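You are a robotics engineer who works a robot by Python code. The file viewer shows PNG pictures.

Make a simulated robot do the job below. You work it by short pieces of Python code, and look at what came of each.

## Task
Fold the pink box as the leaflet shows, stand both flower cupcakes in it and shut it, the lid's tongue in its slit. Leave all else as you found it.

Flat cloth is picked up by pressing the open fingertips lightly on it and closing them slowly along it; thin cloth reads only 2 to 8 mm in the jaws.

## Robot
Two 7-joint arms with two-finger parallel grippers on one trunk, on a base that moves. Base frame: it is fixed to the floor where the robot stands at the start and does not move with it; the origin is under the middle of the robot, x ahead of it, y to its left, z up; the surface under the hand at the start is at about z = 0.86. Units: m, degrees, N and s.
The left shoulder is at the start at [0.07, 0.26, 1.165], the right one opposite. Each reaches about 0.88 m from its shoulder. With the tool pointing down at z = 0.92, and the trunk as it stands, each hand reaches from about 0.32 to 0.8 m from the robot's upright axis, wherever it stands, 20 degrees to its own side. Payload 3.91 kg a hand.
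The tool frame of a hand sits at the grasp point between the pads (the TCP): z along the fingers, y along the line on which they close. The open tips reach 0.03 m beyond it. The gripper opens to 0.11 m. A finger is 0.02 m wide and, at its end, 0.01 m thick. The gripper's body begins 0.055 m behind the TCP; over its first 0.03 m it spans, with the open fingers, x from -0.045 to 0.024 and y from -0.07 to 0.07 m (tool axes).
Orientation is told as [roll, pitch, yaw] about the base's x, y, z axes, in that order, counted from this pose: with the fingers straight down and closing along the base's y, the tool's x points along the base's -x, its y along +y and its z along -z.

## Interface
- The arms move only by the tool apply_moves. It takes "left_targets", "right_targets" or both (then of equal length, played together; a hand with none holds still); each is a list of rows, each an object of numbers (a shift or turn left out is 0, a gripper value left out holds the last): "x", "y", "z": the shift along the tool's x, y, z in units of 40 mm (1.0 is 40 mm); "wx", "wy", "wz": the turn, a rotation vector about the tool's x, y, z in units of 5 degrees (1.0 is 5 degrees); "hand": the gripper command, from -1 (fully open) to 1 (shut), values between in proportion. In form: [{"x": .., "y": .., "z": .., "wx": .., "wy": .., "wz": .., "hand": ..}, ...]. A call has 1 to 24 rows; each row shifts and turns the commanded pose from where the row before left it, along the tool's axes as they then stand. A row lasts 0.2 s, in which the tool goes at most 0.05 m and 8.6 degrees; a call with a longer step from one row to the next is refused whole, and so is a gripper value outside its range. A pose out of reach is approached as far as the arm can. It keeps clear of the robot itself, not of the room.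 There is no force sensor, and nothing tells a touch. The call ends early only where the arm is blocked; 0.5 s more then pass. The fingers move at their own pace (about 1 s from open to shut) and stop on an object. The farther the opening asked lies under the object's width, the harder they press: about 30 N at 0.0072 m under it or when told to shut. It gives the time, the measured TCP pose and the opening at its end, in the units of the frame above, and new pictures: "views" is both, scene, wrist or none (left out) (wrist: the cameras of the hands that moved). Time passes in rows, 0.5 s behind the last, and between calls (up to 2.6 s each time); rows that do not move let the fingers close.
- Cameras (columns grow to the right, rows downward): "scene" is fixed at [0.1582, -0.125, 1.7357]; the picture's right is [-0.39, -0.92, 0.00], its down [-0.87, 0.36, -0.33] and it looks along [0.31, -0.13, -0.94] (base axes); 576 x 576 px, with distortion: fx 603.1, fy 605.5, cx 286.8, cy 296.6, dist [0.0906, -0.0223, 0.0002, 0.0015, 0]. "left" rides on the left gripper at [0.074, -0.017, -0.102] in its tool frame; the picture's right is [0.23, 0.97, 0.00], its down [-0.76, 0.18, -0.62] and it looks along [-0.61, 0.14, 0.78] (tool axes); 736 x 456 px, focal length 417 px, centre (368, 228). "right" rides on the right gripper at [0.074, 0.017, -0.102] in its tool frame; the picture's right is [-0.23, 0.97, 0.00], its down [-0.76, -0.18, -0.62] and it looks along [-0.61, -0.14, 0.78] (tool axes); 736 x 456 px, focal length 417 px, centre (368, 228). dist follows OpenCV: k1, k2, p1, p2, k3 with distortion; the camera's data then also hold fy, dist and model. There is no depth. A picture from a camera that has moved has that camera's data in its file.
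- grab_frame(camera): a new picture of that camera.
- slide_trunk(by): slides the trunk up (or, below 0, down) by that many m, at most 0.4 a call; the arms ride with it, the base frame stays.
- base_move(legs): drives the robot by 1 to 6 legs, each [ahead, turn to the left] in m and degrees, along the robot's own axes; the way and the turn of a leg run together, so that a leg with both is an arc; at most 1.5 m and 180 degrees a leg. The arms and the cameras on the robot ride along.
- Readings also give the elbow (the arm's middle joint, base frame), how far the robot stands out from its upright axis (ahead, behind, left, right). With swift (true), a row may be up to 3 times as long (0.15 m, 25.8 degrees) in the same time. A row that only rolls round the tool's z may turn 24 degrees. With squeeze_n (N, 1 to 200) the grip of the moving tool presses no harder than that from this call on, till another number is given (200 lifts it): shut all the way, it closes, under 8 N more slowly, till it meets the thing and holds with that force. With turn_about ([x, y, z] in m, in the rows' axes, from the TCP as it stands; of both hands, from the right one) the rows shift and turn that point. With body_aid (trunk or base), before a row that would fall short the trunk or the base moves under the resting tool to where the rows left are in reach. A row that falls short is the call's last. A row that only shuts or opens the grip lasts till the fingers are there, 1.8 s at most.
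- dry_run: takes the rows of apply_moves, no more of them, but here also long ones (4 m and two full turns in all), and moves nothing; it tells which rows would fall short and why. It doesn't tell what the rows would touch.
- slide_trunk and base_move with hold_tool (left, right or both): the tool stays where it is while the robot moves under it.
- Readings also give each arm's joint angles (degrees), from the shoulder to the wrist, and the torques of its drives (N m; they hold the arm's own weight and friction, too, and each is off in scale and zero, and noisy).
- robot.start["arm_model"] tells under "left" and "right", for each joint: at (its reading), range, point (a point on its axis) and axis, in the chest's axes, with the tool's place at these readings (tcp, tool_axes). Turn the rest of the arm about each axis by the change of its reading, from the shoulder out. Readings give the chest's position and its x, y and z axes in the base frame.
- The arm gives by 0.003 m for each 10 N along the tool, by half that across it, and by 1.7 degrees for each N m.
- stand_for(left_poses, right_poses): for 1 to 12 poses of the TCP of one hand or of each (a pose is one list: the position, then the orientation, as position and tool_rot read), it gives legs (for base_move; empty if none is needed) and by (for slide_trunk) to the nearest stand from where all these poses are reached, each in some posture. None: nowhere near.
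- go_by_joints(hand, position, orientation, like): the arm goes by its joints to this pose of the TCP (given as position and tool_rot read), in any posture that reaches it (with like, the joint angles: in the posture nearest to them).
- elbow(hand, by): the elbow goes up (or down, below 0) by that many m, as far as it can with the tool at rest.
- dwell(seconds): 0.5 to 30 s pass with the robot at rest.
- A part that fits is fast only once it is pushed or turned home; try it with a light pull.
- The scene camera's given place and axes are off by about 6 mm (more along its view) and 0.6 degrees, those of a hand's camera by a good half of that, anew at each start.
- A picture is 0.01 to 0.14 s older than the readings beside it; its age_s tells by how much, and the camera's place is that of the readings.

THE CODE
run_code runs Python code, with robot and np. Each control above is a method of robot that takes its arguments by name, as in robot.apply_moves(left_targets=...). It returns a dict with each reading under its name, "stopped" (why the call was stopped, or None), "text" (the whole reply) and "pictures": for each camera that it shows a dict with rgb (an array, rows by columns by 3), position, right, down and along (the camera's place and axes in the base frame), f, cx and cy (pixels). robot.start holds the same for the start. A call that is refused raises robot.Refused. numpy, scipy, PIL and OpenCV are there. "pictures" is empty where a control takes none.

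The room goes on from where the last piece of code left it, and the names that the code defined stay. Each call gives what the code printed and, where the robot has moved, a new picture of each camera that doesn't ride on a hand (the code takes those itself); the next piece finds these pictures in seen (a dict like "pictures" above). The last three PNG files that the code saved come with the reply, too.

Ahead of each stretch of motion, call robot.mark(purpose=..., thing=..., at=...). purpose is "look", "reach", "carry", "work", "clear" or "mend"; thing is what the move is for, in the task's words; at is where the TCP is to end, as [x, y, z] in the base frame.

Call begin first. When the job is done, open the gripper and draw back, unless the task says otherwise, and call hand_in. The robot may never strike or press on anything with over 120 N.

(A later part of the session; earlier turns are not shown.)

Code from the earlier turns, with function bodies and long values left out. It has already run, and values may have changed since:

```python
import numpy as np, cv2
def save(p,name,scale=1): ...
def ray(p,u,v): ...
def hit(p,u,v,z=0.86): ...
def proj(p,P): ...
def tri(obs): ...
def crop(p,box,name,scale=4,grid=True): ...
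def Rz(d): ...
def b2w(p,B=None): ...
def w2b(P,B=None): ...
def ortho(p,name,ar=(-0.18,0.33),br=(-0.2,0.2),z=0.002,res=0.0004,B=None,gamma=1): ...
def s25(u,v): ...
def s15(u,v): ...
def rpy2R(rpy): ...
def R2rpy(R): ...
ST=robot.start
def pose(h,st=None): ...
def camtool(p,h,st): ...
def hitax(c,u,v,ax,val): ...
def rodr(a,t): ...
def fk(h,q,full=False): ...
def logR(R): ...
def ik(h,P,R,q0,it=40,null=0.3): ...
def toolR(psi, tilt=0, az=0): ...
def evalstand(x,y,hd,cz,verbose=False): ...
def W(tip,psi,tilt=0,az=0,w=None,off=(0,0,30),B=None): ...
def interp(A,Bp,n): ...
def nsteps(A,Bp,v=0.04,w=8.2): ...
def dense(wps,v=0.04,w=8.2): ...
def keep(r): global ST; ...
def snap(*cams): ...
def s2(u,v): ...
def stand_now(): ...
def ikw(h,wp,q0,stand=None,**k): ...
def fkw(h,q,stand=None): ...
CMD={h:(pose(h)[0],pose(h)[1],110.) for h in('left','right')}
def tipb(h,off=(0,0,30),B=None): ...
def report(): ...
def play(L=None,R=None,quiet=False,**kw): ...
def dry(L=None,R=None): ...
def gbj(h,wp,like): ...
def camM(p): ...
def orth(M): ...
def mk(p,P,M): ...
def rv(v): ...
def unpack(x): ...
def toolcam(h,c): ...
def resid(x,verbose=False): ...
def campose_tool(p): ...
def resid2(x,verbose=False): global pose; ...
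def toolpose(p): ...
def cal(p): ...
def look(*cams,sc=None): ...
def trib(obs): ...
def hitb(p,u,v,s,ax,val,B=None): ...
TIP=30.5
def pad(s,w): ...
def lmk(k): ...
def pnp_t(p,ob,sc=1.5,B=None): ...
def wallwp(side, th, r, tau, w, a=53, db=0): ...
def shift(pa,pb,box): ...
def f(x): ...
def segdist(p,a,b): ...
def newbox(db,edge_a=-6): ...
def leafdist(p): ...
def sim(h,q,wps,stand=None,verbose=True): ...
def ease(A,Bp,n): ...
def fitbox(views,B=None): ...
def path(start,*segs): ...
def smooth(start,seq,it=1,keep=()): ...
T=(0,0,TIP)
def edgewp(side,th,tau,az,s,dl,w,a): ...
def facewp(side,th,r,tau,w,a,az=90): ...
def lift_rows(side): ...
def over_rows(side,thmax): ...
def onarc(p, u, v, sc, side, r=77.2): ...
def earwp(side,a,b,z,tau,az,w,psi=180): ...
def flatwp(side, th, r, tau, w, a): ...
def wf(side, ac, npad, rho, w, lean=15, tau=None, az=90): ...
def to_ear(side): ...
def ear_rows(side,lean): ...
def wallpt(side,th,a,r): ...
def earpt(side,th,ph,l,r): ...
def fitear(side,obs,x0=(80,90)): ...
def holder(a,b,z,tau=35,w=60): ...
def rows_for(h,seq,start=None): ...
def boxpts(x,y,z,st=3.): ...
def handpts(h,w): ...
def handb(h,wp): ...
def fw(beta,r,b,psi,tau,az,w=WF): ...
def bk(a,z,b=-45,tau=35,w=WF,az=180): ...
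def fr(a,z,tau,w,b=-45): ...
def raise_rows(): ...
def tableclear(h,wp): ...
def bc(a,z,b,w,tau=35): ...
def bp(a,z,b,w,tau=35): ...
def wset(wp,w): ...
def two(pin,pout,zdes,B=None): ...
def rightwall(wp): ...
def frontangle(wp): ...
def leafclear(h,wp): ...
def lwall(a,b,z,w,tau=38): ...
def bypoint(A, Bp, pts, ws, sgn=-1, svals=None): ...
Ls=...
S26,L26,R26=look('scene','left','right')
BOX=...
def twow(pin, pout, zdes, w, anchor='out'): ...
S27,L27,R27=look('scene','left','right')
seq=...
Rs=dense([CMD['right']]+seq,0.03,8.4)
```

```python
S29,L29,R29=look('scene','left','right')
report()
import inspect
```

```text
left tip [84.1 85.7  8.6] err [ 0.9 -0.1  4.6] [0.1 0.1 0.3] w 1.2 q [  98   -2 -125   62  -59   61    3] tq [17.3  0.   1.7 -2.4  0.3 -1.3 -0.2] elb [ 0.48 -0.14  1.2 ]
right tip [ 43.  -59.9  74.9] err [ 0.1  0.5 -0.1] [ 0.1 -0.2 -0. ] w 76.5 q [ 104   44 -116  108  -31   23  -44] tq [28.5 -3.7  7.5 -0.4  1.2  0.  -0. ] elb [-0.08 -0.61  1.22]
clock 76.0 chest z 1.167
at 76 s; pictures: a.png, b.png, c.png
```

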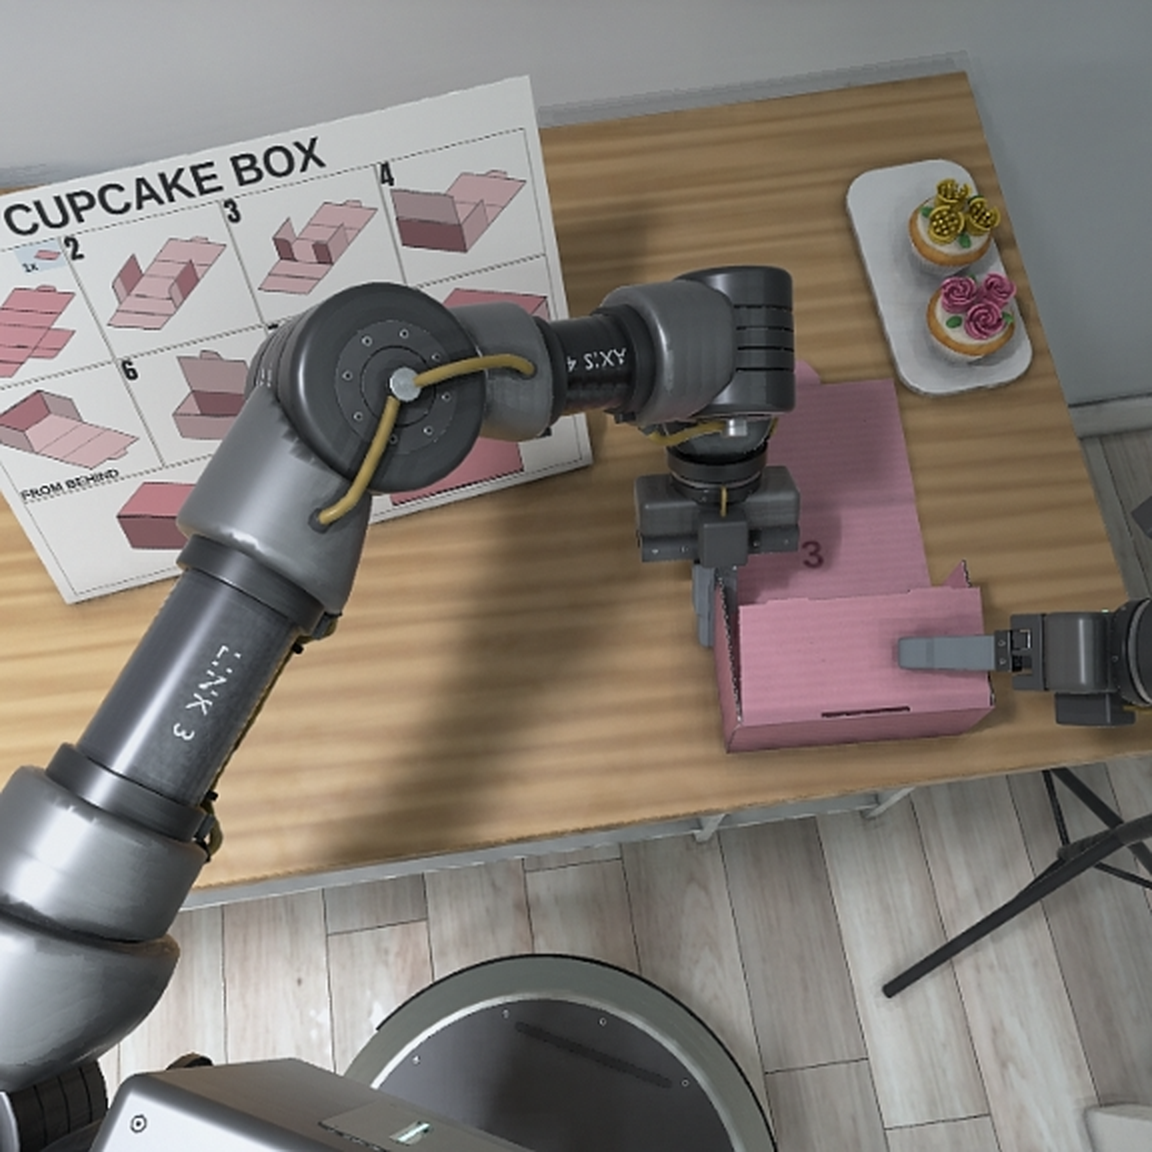

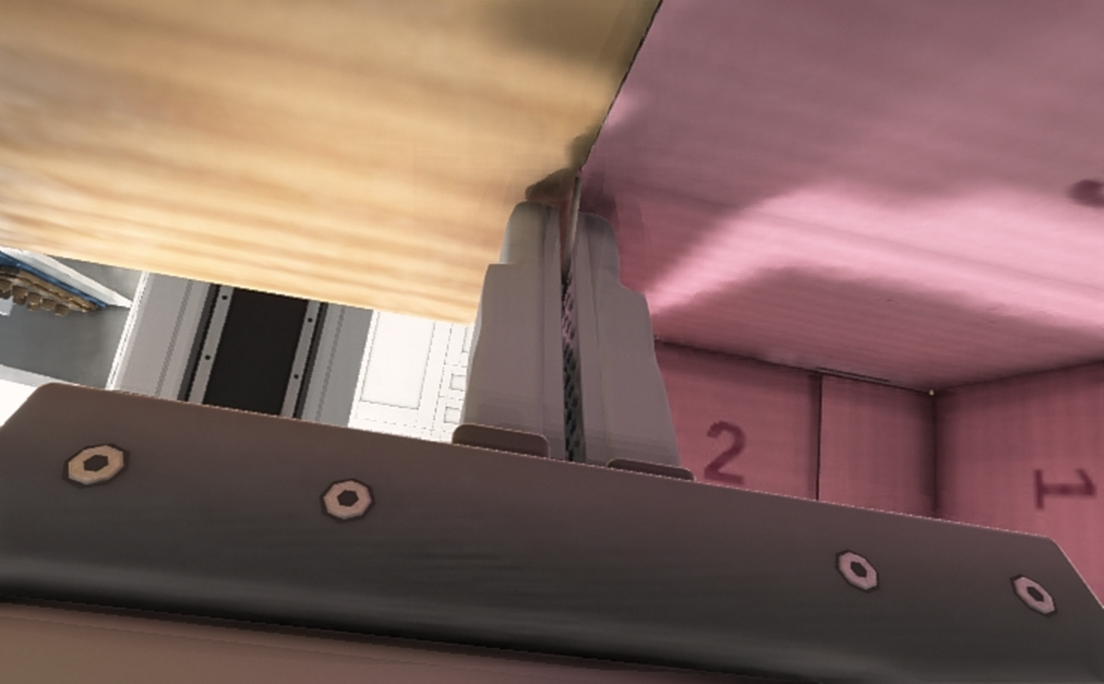

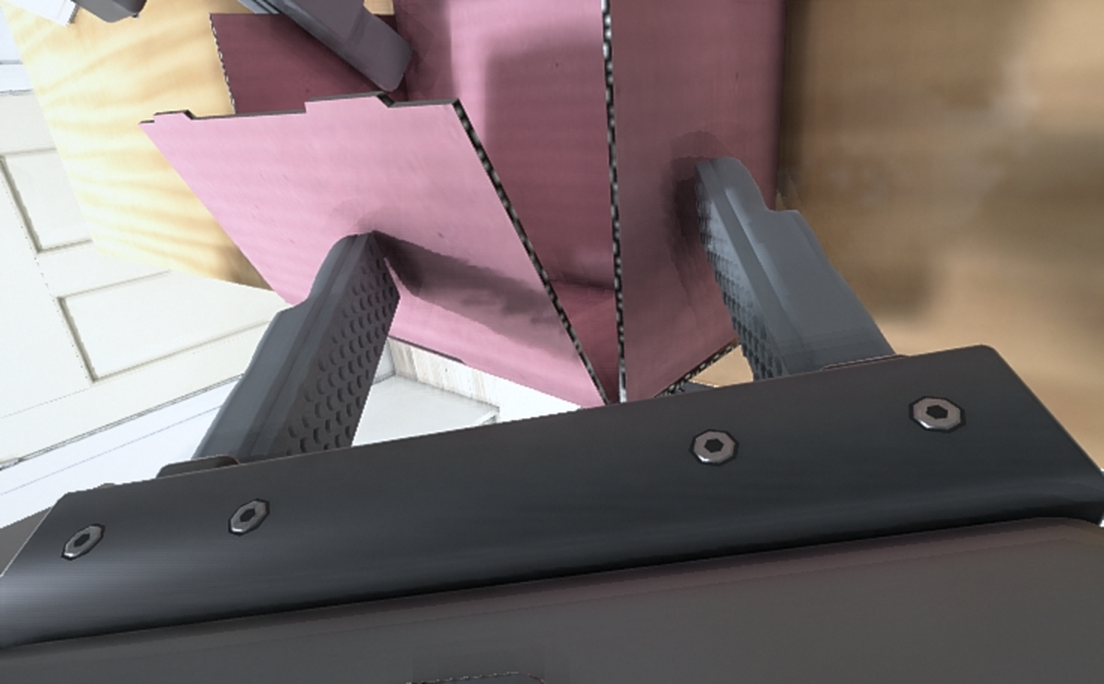

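```python
def iwall(g,r):
    # point on the inner wall's touched face, (a,z), for fold angle g and distance r from its crease
    G=np.radians(g);e=np.array([4.8*np.sin(G/2),78.2+4.8*np.cos(G/2)])
    return e+r*np.array([np.sin(G),np.cos(G)])+0.75*np.array([-np.cos(G),np.sin(G)])
def bycorner(c,theta,tilt,xs,w,xo=-10):
    # inner finger's pad-tip point (xo,-w/2) at c; +y points theta from -b toward -a, and down by tilt; x slopes up by xs
    th,t=np.radians([theta,tilt]);y=np.array([-np.sin(th)*np.cos(t),-np.cos(th)*np.cos(t),-np.sin(t)])
    x0=np.array([np.cos(th),-np.sin(th),0]);u=np.cross(y,x0);u*=np.sign(u[2])
    x=x0*np.cos(np.radians(xs))+u*np.sin(np.radians(xs));R=Rz(BOX['yaw'])@np.stack([x,y,np.cross(x,y)],1)
    return (b2w(np.array(c,float)/1000)-R@np.array([xo,-w/2,TIP])/1000,R,w)
def tp(wp,off): return w2b(wp[0]+wp[1]@np.array(off,float)/1000)*1000
def corners(wp):
    w=wp[2];return [np.round(tp(wp,(x,s*w/2,TIP)),1) for s in(-1,1) for x in(-10,10)]
print(corners(CMD['right']));Rb=Rz(-BOX['yaw'])@CMD['right'][1];print(np.round(Rb,2))
def kA(g,r,b,da,xs,bo=-88.3,w=76):
    a,z=iwall(g,r);db=bo-b;dz=-np.sqrt(w*w-db*db-da*da)
    return bycorner((a,b,z),np.degrees(np.arctan2(-da,-db)),np.degrees(np.arcsin(-dz/w)),xs,w)
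KA=[kA(78,32,-30,-4,19),kA(90,36,-30,-20,16),kA(103,38,-30,-32,12),kA(114,38,-30,-36,8)]
for k in KA: print(corners(k))
def kB(g,r,b,th,tilt,xs,w):
    a,z=iwall(g,r);return bycorner((a,b,z),th,tilt,xs,w)
KB=[kB(116,38,-30,40,19,6,76),kB(117,38,-30,50,17,5,76),kB(118,38,-30,60,16,4,66),kB(119,38,-30,70,16,3,57),kB(120,38,-30,80,16,1,50),kB(121,38,-30,90,16,0,45)]
for k in KB: print(corners(k))
seqA=dense([CMD['right']]+KA,0.006,5);print(len(seqA))
seqB=dense([KA[-1]]+KB,0.012,6);print(len(seqB))
print(dry(None,seqA))
```

```text
[array([ 28.4, -30.1,  95.3]), array([ 47.5, -31.4, 101. ]), array([ 38.4, -88.8,  48.2]), array([ 57.6, -90.2,  53.8])]
[[ 0.96  0.13  0.26]
 [-0.07 -0.77  0.63]
 [ 0.28 -0.62 -0.73]]
[array([ 34.2, -30. ,  89.3]), array([ 52.7, -35.4,  94.3]), array([ 30.2, -88.3,  40.7]), array([ 48.7, -93.7,  45.7])]
[array([ 39.4, -30. ,  82.3]), array([ 56.5, -39.3,  86.8]), array([ 19.4, -88.3,  37.9]), array([ 36.5, -97.6,  42.4])]
[array([ 41. , -30. ,  73.4]), array([ 57.1, -41.2,  77. ]), array([  9. , -88.3,  36.6]), array([ 25.1, -99.5,  40.2])]
[array([ 39., -30.,  66.]), array([ 55.3, -41.4,  68.6]), array([  3. , -88.3,  33.2]), array([ 19.3, -99.7,  35.7])]
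[array([ 38.6, -30. ,  64.8]), array([ 53.4, -43.3,  66.7]), array([ -7.6, -85. ,  40. ]), array([  7.2, -98.4,  42. ])]
[array([ 38.3, -30. ,  64.1]), array([ 50.7, -45.6,  65.8]), array([-17.4, -76.7,  41.9]), array([ -5. , -92.3,  43.6])]
[array([ 38. , -30. ,  63.5]), array([ 47.7, -47.5,  64.8]), array([-16.9, -61.7,  45.3]), array([ -7.3, -79.2,  46.6])]
[array([ 37.7, -30. ,  62.9]), array([ 44.3, -48.9,  63.9]), array([-13.8, -48.7,  47.2]), array([ -7.2, -67.6,  48.2])]
[array([ 37.4, -30. ,  62.2]), array([ 40.8, -49.7,  62.6]), array([ -9.9, -38.3,  48.5]), array([ -6.5, -58.1,  48.8])]
[array([ 37.1, -30. ,  61.6]), array([ 37.1, -50. ,  61.6]), array([ -6.1, -30. ,  49.2]), array([ -6.1, -50. ,  49.2])]
10
12
every row is in reach
None
at 76 s; pictures: scene
```

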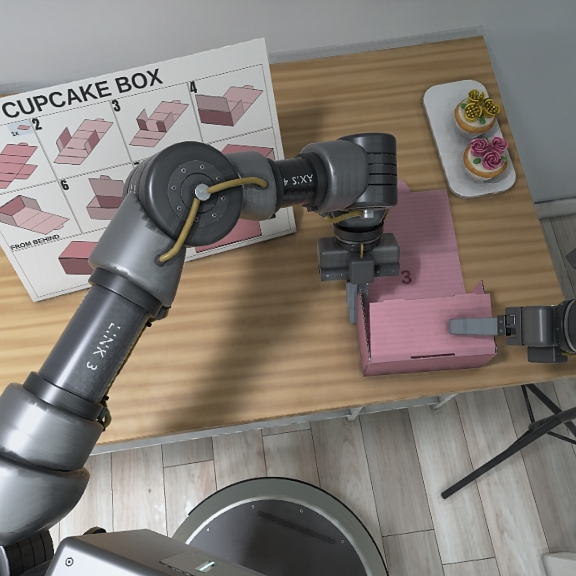

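```python
def kC(g,r,tau,af=-1.5,b=-40):
    a,z=iwall(g,r);w=(a-af)/np.cos(np.radians(tau))
    return bycorner((a,b,z),90,tau,0,w,xo=0)
KC=[kC(130,38,14),kC(140,38,11),kC(150,38,8),kC(160,38,5),kC(170,38,2),kC(180,38,0)]
for k in KC: print(corners(k),round(k[2],1))
print([k for k in ST.keys()])
qR=[104,44,-116,108,-31,23,-44]
q,t=sim('right',qR,[CMD['right']]+KA+KB+KC);print(t)
```

```text
[array([ 33.9, -30. ,  56.4]), array([ 33.9, -50. ,  56.4]), array([ -1.5, -30. ,  47.5]), array([ -1.5, -50. ,  47.5])] 36.5
[array([ 29.5, -30. ,  51.2]), array([ 29.5, -50. ,  51.2]), array([ -1.5, -30. ,  45.2]), array([ -1.5, -50. ,  45.2])] 31.6
[array([ 24.3, -30. ,  46.9]), array([ 24.3, -50. ,  46.9]), array([ -1.5, -30. ,  43.3]), array([ -1.5, -50. ,  43.3])] 26.0
[array([ 18.4, -30. ,  43.6]), array([ 18.4, -50. ,  43.6]), array([ -1.5, -30. ,  41.8]), array([ -1.5, -50. ,  41.8])] 20.0
[array([ 12.1, -30. ,  41.3]), array([ 12.1, -50. ,  41.3]), array([ -1.5, -30. ,  40.9]), array([ -1.5, -50. ,  40.9])] 13.6
[array([  5.6, -30. ,  40.2]), array([  5.6, -50. ,  40.2]), array([ -1.5, -30. ,  40.2]), array([ -1.5, -50. ,  40.2])] 7.1
['stopped', 'text', 'clock', 'left_position', 'left_tool_rot', 'left_gripper_width', 'left_joint angles', 'left_joint torques', 'left_elbow', 'right_position', 'right_tool_rot', 'right_gripper_width', 'right_joint angles', 'right_joint torques', 'right_elbow', "right joints allow a turn about the tool's z of", 'trunk travel left (down, up)', 'robot x, y, heading', 'stands out', 'chest position', 'chest axes', 'pictures']
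right 0 err 0.000 margin 30 pole 0.20 leaf 0.45 [ 100   48 -112  113  -32   12  -33] elb [-0.1  -0.62  1.21] wrist(robot) [ 0.49 -0.29  1.09]
right 1 err 0.000 margin 23 pole 0.21 leaf 0.45 [ 100   47 -109  120  -38   -2  -18] elb [-0.1  -0.62  1.21] wrist(robot) [ 0.46 -0.27  1.09]
right 2 err 0.000 margin 22 pole 0.23 leaf 0.44 [ 102   43 -108  122  -48   -6   -5] elb [-0.07 -0.61  1.22] wrist(robot) [ 0.45 -0.24  1.1 ]
right 3 err 0.000 margin 23 pole 0.22 leaf 0.44 [ 103   40 -107  120  -51   -3   -1] elb [-0.05 -0.61  1.23] wrist(robot) [ 0.46 -0.23  1.11]
right 4 err 0.000 margin 23 pole 0.22 leaf 0.43 [ 105   35 -107  121  -59   -3   12] elb [-0.02 -0.6   1.24] wrist(robot) [ 0.46 -0.21  1.12]
right 5 err 0.000 margin 21 pole 0.22 leaf 0.42 [ 106   32 -107  122  -63   -5   26] elb [-0.   -0.59  1.25] wrist(robot) [ 0.45 -0.19  1.12]
right 6 err 0.000 margin 18 pole 0.22 leaf 0.42 [ 107   29 -107  123  -65   -6   40] elb [ 0.01 -0.58  1.26] wrist(robot) [ 0.44 -0.18  1.13]
right 7 err 0.000 margin 17 pole 0.22 leaf 0.41 [ 107   27 -107  124  -66   -7   52] elb [ 0.03 -0.57  1.26] wrist(robot) [ 0.43 -0.17  1.13]
right 8 err 0.000 margin 17 pole 0.22 leaf 0.41 [ 108   25 -108  124  -67   -7   64] elb [ 0.04 -0.57  1.27] wrist(robot) [ 0.43 -0.16  1.13]
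right 9 err 0.000 margin 16 pole 0.22 leaf 0.40 [ 108   23 -108  124  -68   -8   76] elb [ 0.05 -0.56  1.27] wrist(robot) [ 0.43 -0.15  1.13]
right 10 err 0.000 margin 16 pole 0.22 leaf 0.40 [ 108   23 -109  122  -68   -5   75] elb [ 0.05 -0.56  1.27] wrist(robot) [ 0.43 -0.15  1.12]
right 11 err 0.000 margin 16 pole 0.22 leaf 0.39 [ 108   22 -110  120  -68   -2   74] elb [ 0.06 -0.56  1.27] wrist(robot) [ 0.44 -0.14  1.12]
right 12 err 0.000 margin 16 pole 0.22 leaf 0.39 [ 108   21 -110  118  -68    1   72] elb [ 0.06 -0.55  1.27] wrist(robot) [ 0.45 -0.14  1.12]
right 13 err 0.000 margin 15 pole 0.23 leaf 0.38 [ 108   20 -111  116  -68    5   71] elb [ 0.07 -0.55  1.27] wrist(robot) [ 0.46 -0.14  1.12]
right 14 err 0.000 margin 15 pole 0.23 leaf 0.38 [ 108   19 -111  114  -68    8   70] elb [ 0.07 -0.55  1.27] wrist(robot) [ 0.47 -0.13  1.12]
right 15 err 0.000 margin 15 pole 0.23 leaf 0.38 [ 109   18 -112  113  -69   10   70] elb [ 0.07 -0.54  1.27] wrist(robot) [ 0.47 -0.13  1.12]
[ 0.    15.456  0.196  0.375]
at 76 s; pictures: none, as the robot has not moved
```

```python
robot.mark(purpose='work',thing='inner wall of the pink box',at=[float(v) for v in KA[-1][0]])
play(None,seqA)
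S30,L30,R30=look('scene','left','right')
```

```text
left tip [84.1 85.6  8.6] err [ 0.9 -0.2  4.6] [0.1 0.1 0.2] w 1.2 q [  98   -2 -125   62  -59   62    3] tq [17.7  0.7  1.8 -2.4  0.2 -1.2 -0.1] elb [ 0.48 -0.14  1.2 ]
right tip [ 30.1 -63.7  51.7] err [0.8 1.3 0.3] [ 0.1 -0.4 -0.2] w 76.0 q [ 108   39 -116  121  -44   -3    0] tq [27.  -3.   6.4  0.2  0.4  0.1 -0.1] elb [-0.04 -0.6   1.25]
clock 78.5 chest z 1.1653
at 79 s; pictures: scene, a.png, b.png, c.png
```

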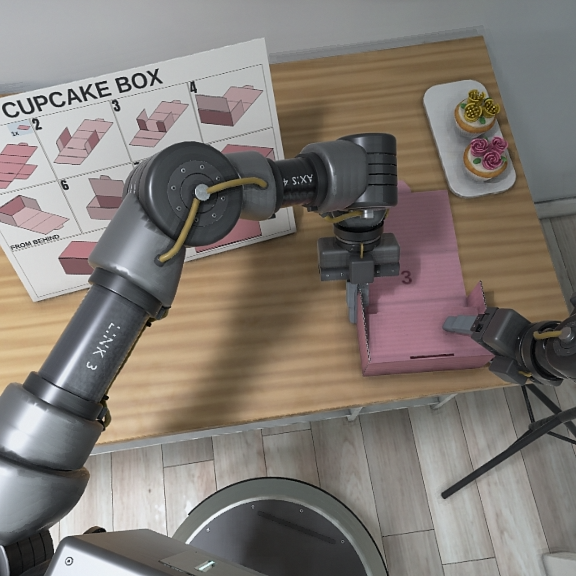

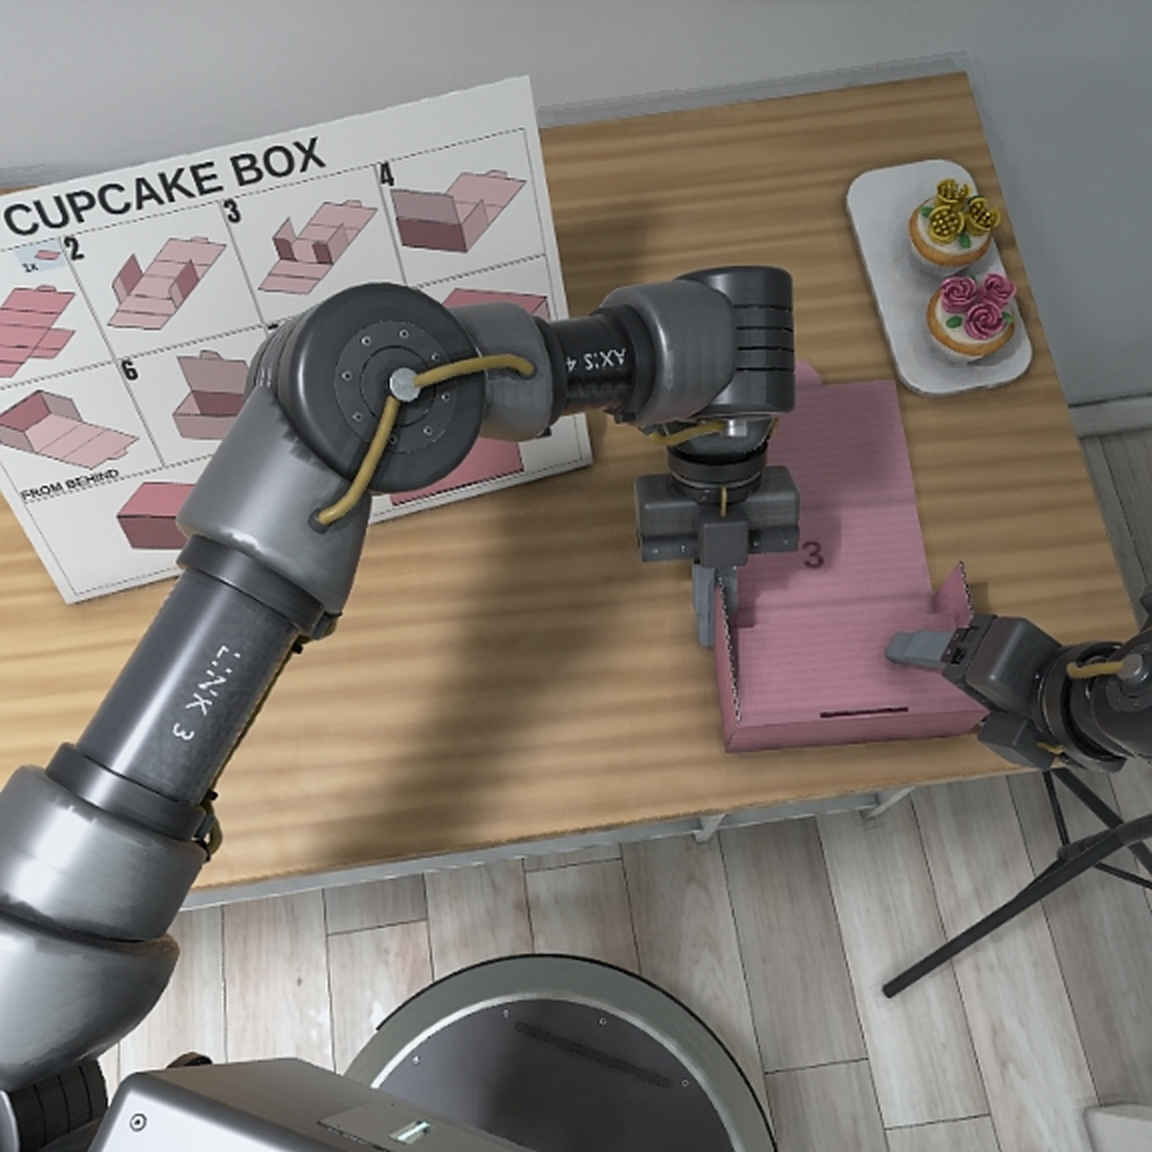

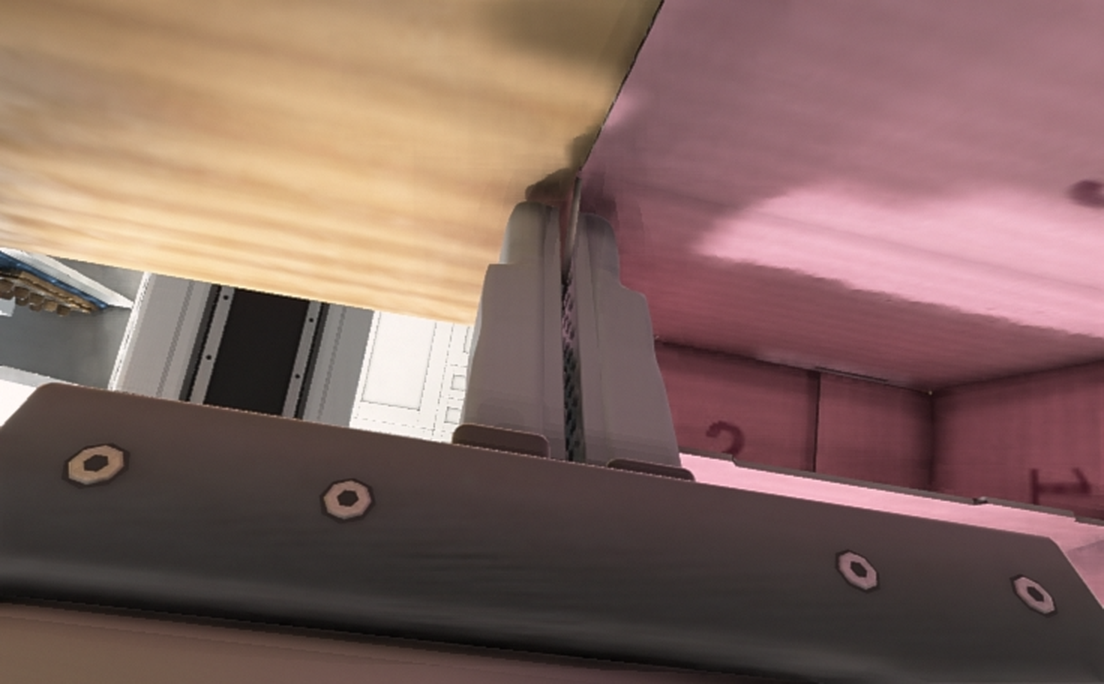

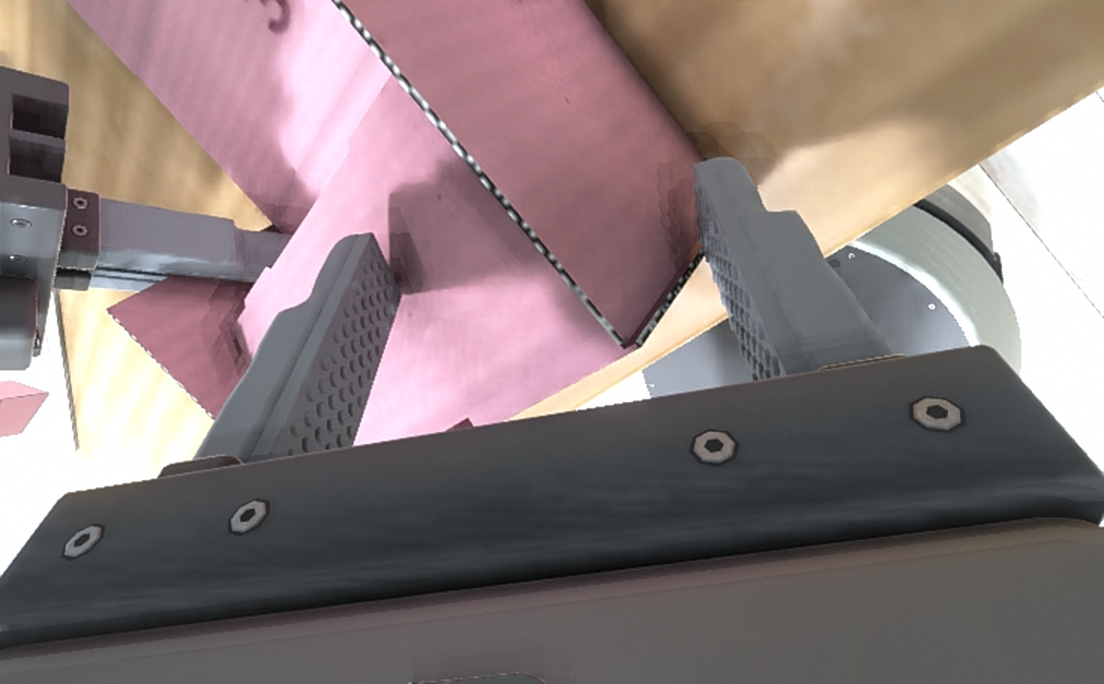

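```python
robot.mark(purpose='work',thing='inner wall of the pink box',at=[float(v) for v in KB[-1][0]])
play(None,seqB)
S31,L31,R31=look('scene','left','right')
```

```text
left tip [84.  85.8  8.6] err [ 0.8 -0.1  4.6] [ 0.1  0.1 -0.2] w 1.2 q [  98   -2 -126   62  -59   62    3] tq [17.6  0.7  2.2 -2.3  0.  -1.1 -0. ] elb [ 0.48 -0.14  1.2 ]
right tip [ 16.9 -39.6  55.6] err [ 1.4  0.4 -0.4] [-0.1 -0.3 -0.1] w 45.5 q [ 114   21 -116  125  -61   -7   77] tq [27.2  0.1  5.7 -1.   0.1  0.  -0.1] elb [ 0.05 -0.55  1.3 ]
clock 81.6 chest z 1.1652
at 82 s; pictures: scene, a.png, b.png, c.png
```

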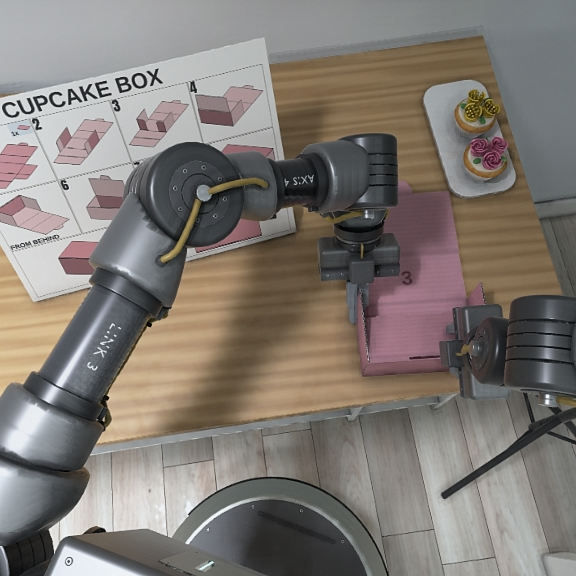

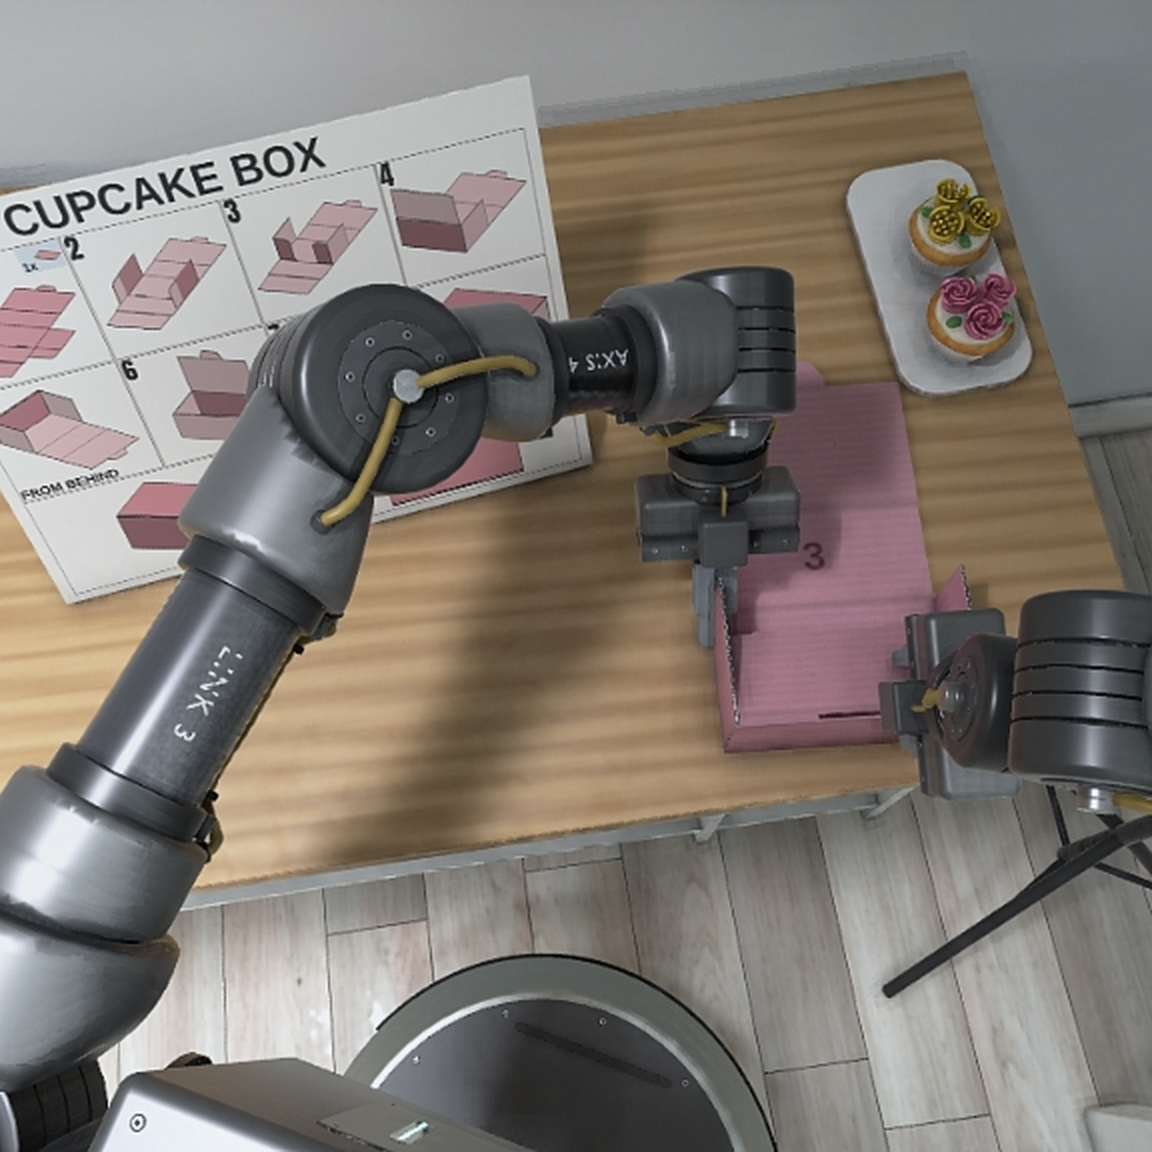

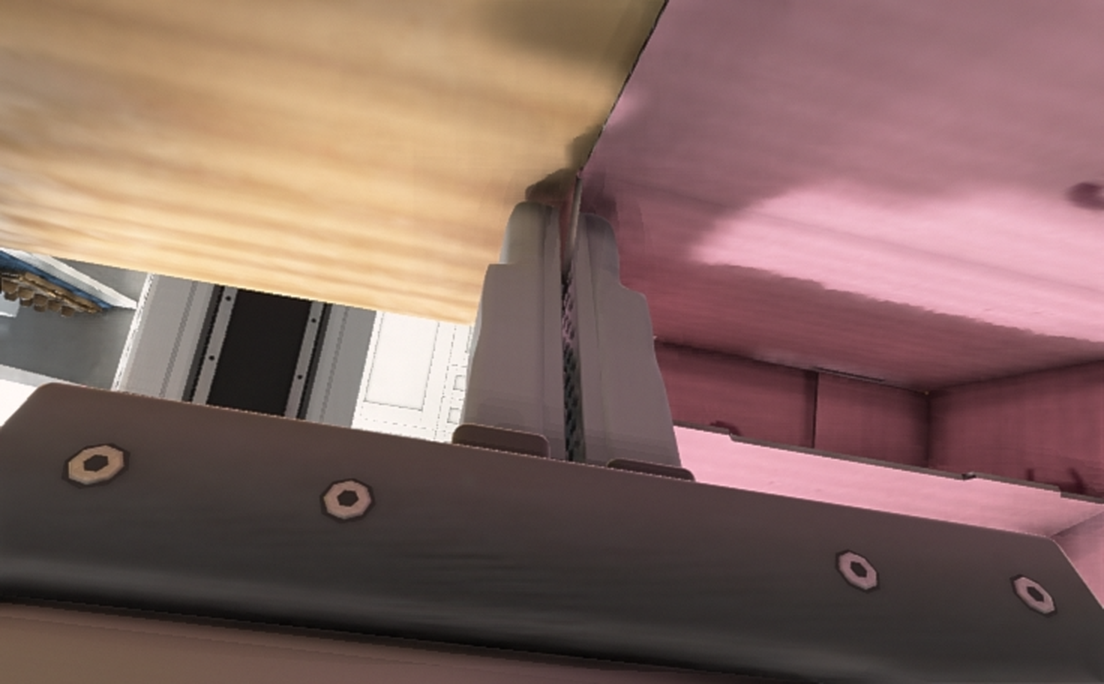

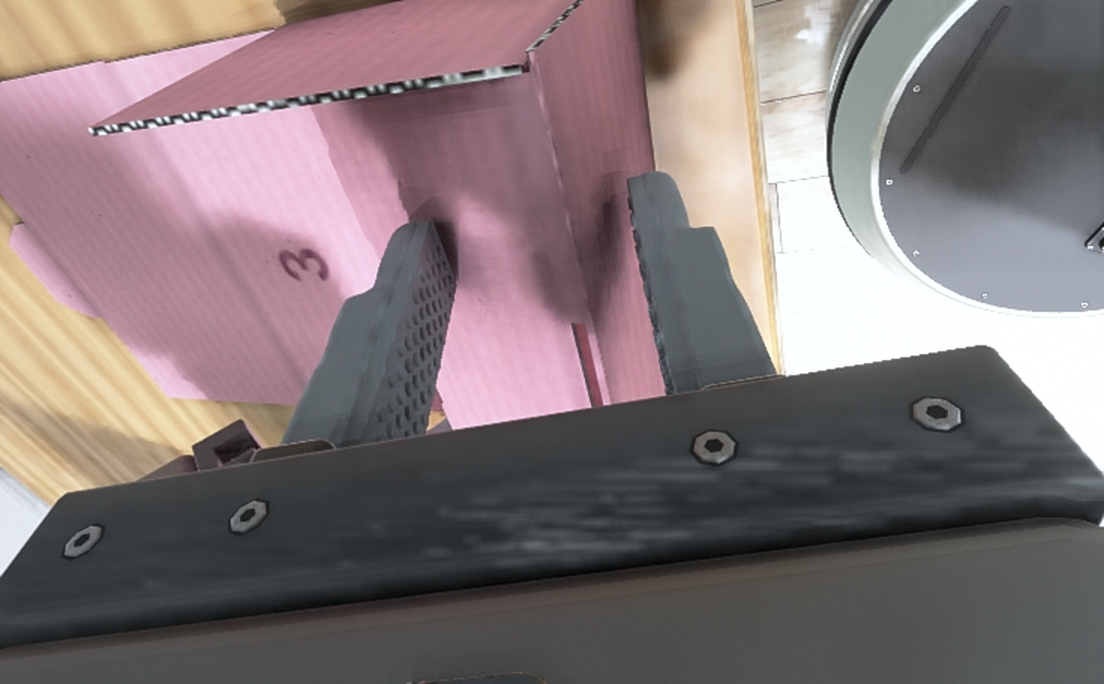

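```python
for uv in [(636,3),(645,85),(654,168)]: print('front bottom',np.round(hitb(R31,*uv,1.5,2,0.5),1))
for uv in [(528,50),(530,66)]: print('ftop',np.round(hitb(R31,*uv,1.5,2,78.5),1))
for uv in [(90,131),(524,69)]: print('right wall top',np.round(hitb(R31,*uv,1.5,2,77.2),1))
for uv in [(572,323),(584,323)]: print('slit end',np.round(hitb(R31,*uv,1.5,2,80),1))
for uv in [(727,752),(895,742)]: print('scene front bottom',np.round(hitb(S31,*uv,2,2,0.5),1))
print('lid corner',np.round(hitb(S31,898,382,2,2,1.5),1),np.round(hitb(S29,892,380,2,2,1.5),1))
```

```text
front bottom [ -3.5 -75.6   0.5]
front bottom [ -3.  -54.5   0.5]
front bottom [ -2.4 -29.5   0.5]
ftop [ -1.2 -86.9  78.5]
ftop [ -0.9 -84.4  78.5]
right wall top [107.5 -85.6  77.2]
right wall top [  0.8 -83.8  77.2]
slit end [  2.7 -31.5  80. ]
slit end [  0.  -31.4  80. ]
scene front bottom [-1.6 85.1  0.5]
scene front bottom [ -2.6 -39.3   0.5]
lid corner [293.8 -88.8   1.5] [296.  -84.3   1.5]
at 82 s; pictures: none, as the robot has not moved
```

```python
def rotbox(B,pivot,deg):
    c=b2w(np.array([pivot[0],pivot[1],0])/1000,B);return {'o':c+Rz(deg)@(np.array(B['o'])-c),'yaw':B['yaw']+deg}
BOX=rotbox(BOX,(86,86),-0.9);print(BOX)
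KC=[kC(126,38,15,af=-3),kC(133,38,13,af=-2.2),kC(141,38,11),kC(149,38,8),kC(156,38,6),kC(162,38,4),kC(168,38,2.5),kC(174,38,1,af=-1.2),kC(180,38,0,af=-0.9)]
print([round(k[2],1) for k in KC])
last=W((2.2,-40,38),90,0,0,w=3.0,off=T)
seq=KC+[last,last]
robot.mark(purpose='work',thing='inner wall of the pink box',at=[float(v) for v in last[0]])
play(None,seq)
S32,L32,R32=look('scene','left','right')
```

```text
{'o': array([ 0.2672, -0.3735,  0.8589]), 'yaw': np.float64(-19.54115278213996)}
[np.float64(39.8), np.float64(35.8), np.float64(31.1), np.float64(26.6), np.float64(22.5), np.float64(18.7), np.float64(14.9), np.float64(10.7), np.float64(6.5)]
left tip [83.8 85.8  8.6] err [ 0.6 -0.2  4.6] [ 0.1  0.1 -0.3] w 1.2 q [  98   -3 -126   62  -59   62    2] tq [16.8  1.1  1.2 -2.2 -0.2 -1.2  0.1] elb [ 0.48 -0.14  1.2 ]
right tip [  7.  -39.7  44.2] err [4.1 0.3 5.7] [ 0.1 -1.4 -0.1] w 16.0 q [ 112   17 -116  114  -64   10   72] tq [17.8  0.4  1.9  2.4 -0.6  1.2 -0.1] elb [ 0.08 -0.54  1.29]
clock 83.8 chest z 1.1653
at 84 s; pictures: scene, a.png, b.png, c.png
```

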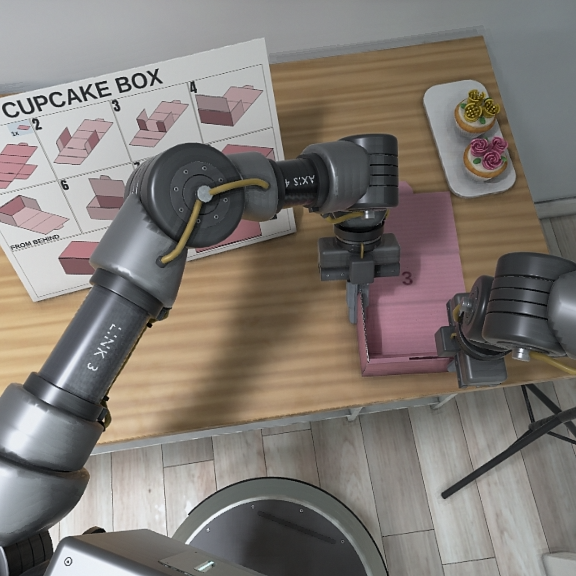

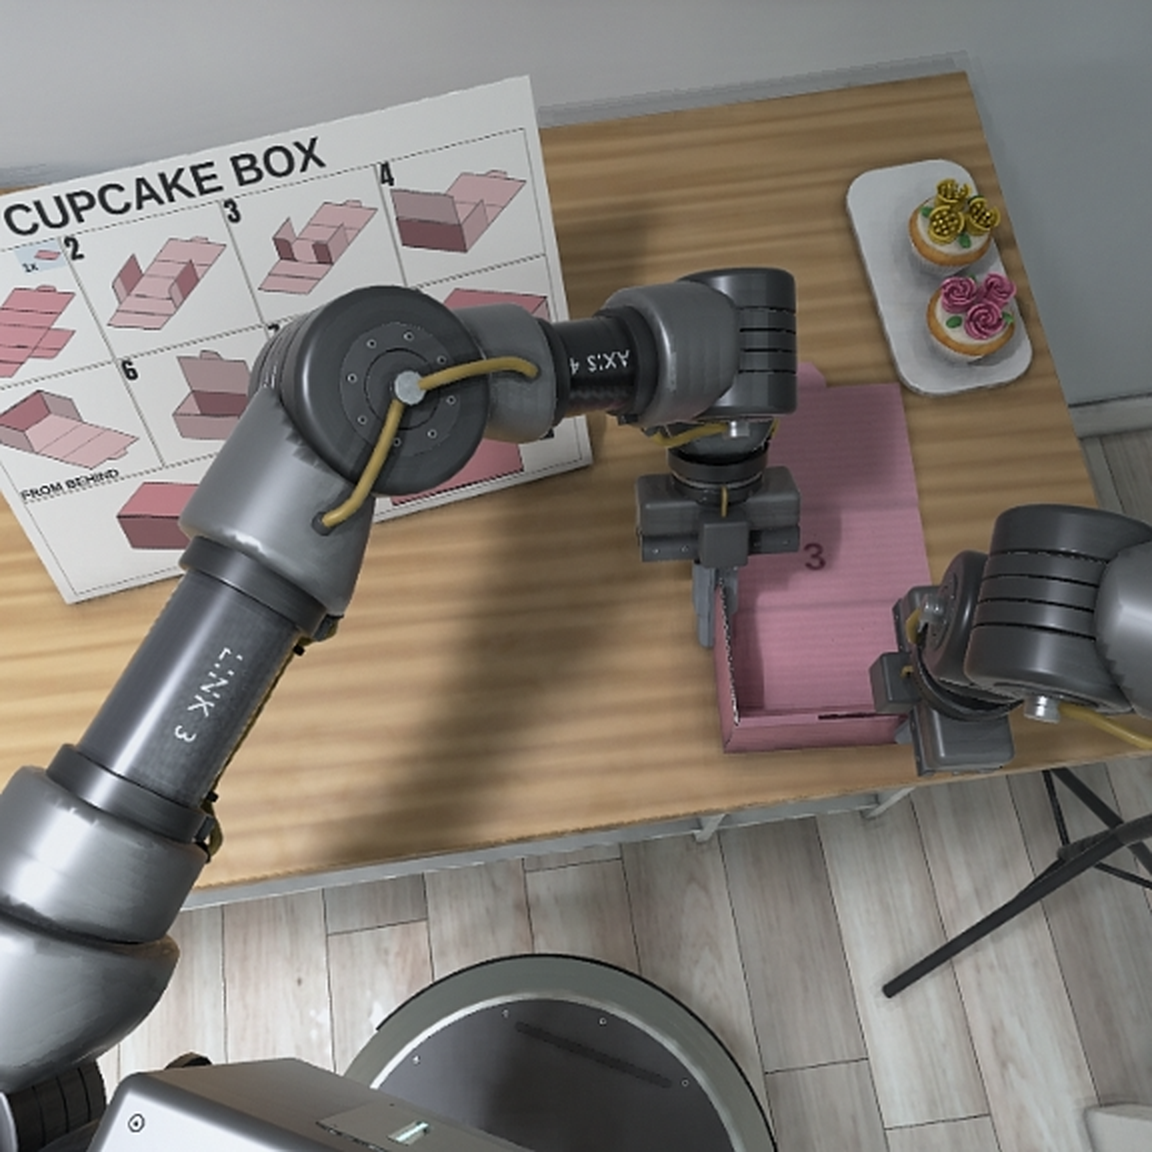

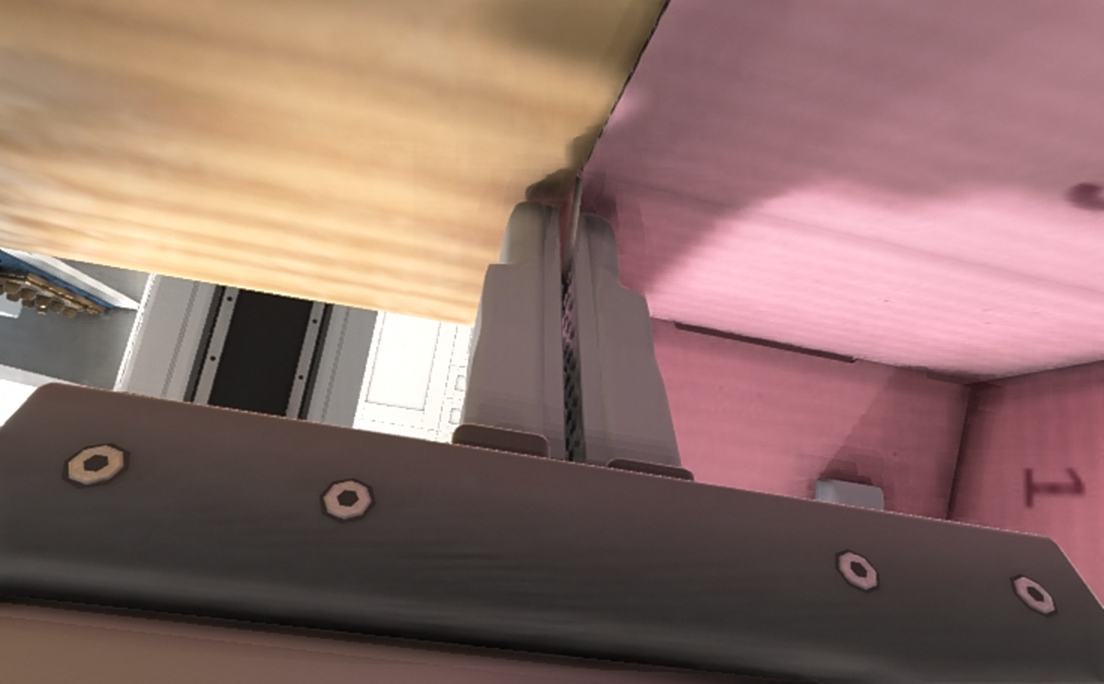

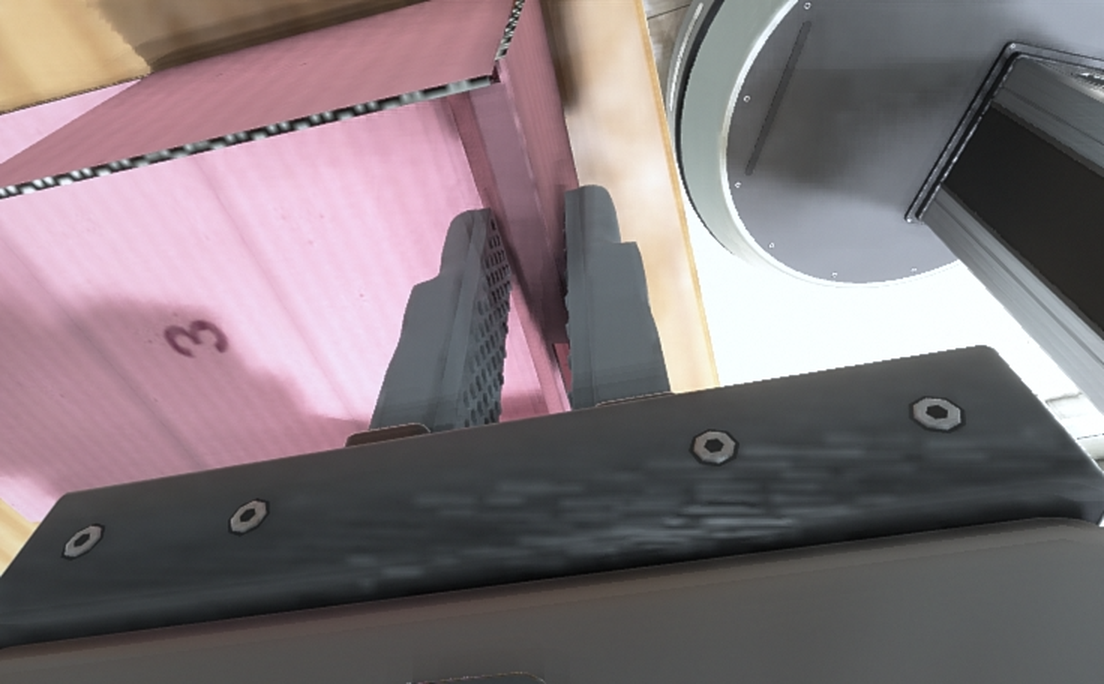

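```python
crop(L32,(420,190,736,360),'a.png',4)
crop(R32,(240,0,440,300),'b.png',4)
for uv in [(675,322),(853,358),(930,370),(972,382)]: print(hitb(L32,*uv,1.5,2,1.5))
print(hitb(R32,497,70,1.5,2,79),hitb(R32,470,92,1.5,2,79),hitb(R32,553,343,1.5,2,79),hitb(R32,568,343,1.5,2,79))
print(ST['text'])
```

```text
[22.1 32.   1.5]
[ 21.6 -36.5   1.5]
[ 25.5 -64.8   1.5]
[ 21.3 -86.3   1.5]
[  0.4 -85.7  79. ] [  5.4 -83.5  79. ] [  3.9 -31.2  79. ] [  0.8 -30.6  79. ]
clock: 83.8
left_position: [0.3924, -0.3268, 0.8911]
left_tool_rot: [-0.1, -38.1, 160.9]
left_gripper_width: 0.0012
left_joint angles: [98.3, -2.6, -125.9, 61.9, -59.2, 61.9, 2.4]
left_joint torques: [16.83, 1.07, 1.22, -2.19, -0.23, -1.17, 0.09]
left_elbow: [0.4751, -0.1401, 1.2017]
right_position: [0.2599, -0.413, 0.9331]
right_tool_rot: [-1.4, -0.1, 70.4]
right_gripper_width: 0.016
right_joint angles: [112.2, 17.3, -116.1, 114.2, -63.7, 10.4, 72.1]
right_joint torques: [17.75, 0.45, 1.88, 2.42, -0.62, 1.15, -0.14]
right_elbow: [0.0769, -0.5369, 1.292]
right joints allow a turn about the tool's z of: [100.0, -250.0]
trunk travel left (down, up): [-0.675, 0.265]
robot x, y, heading: [-0.0007, 0.004, -42.4]
stands out: [0.682, 0.284, 0.326, 0.416]
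chest position: [-0.0012, 0.0017, 1.1653]
chest axes: [[0.7398, -0.6728, 0.0016], [0.6728, 0.7398, -0.0005], [-0.0008, 0.0015, 1.0]]
at 84 s; pictures: a.png, b.png
```

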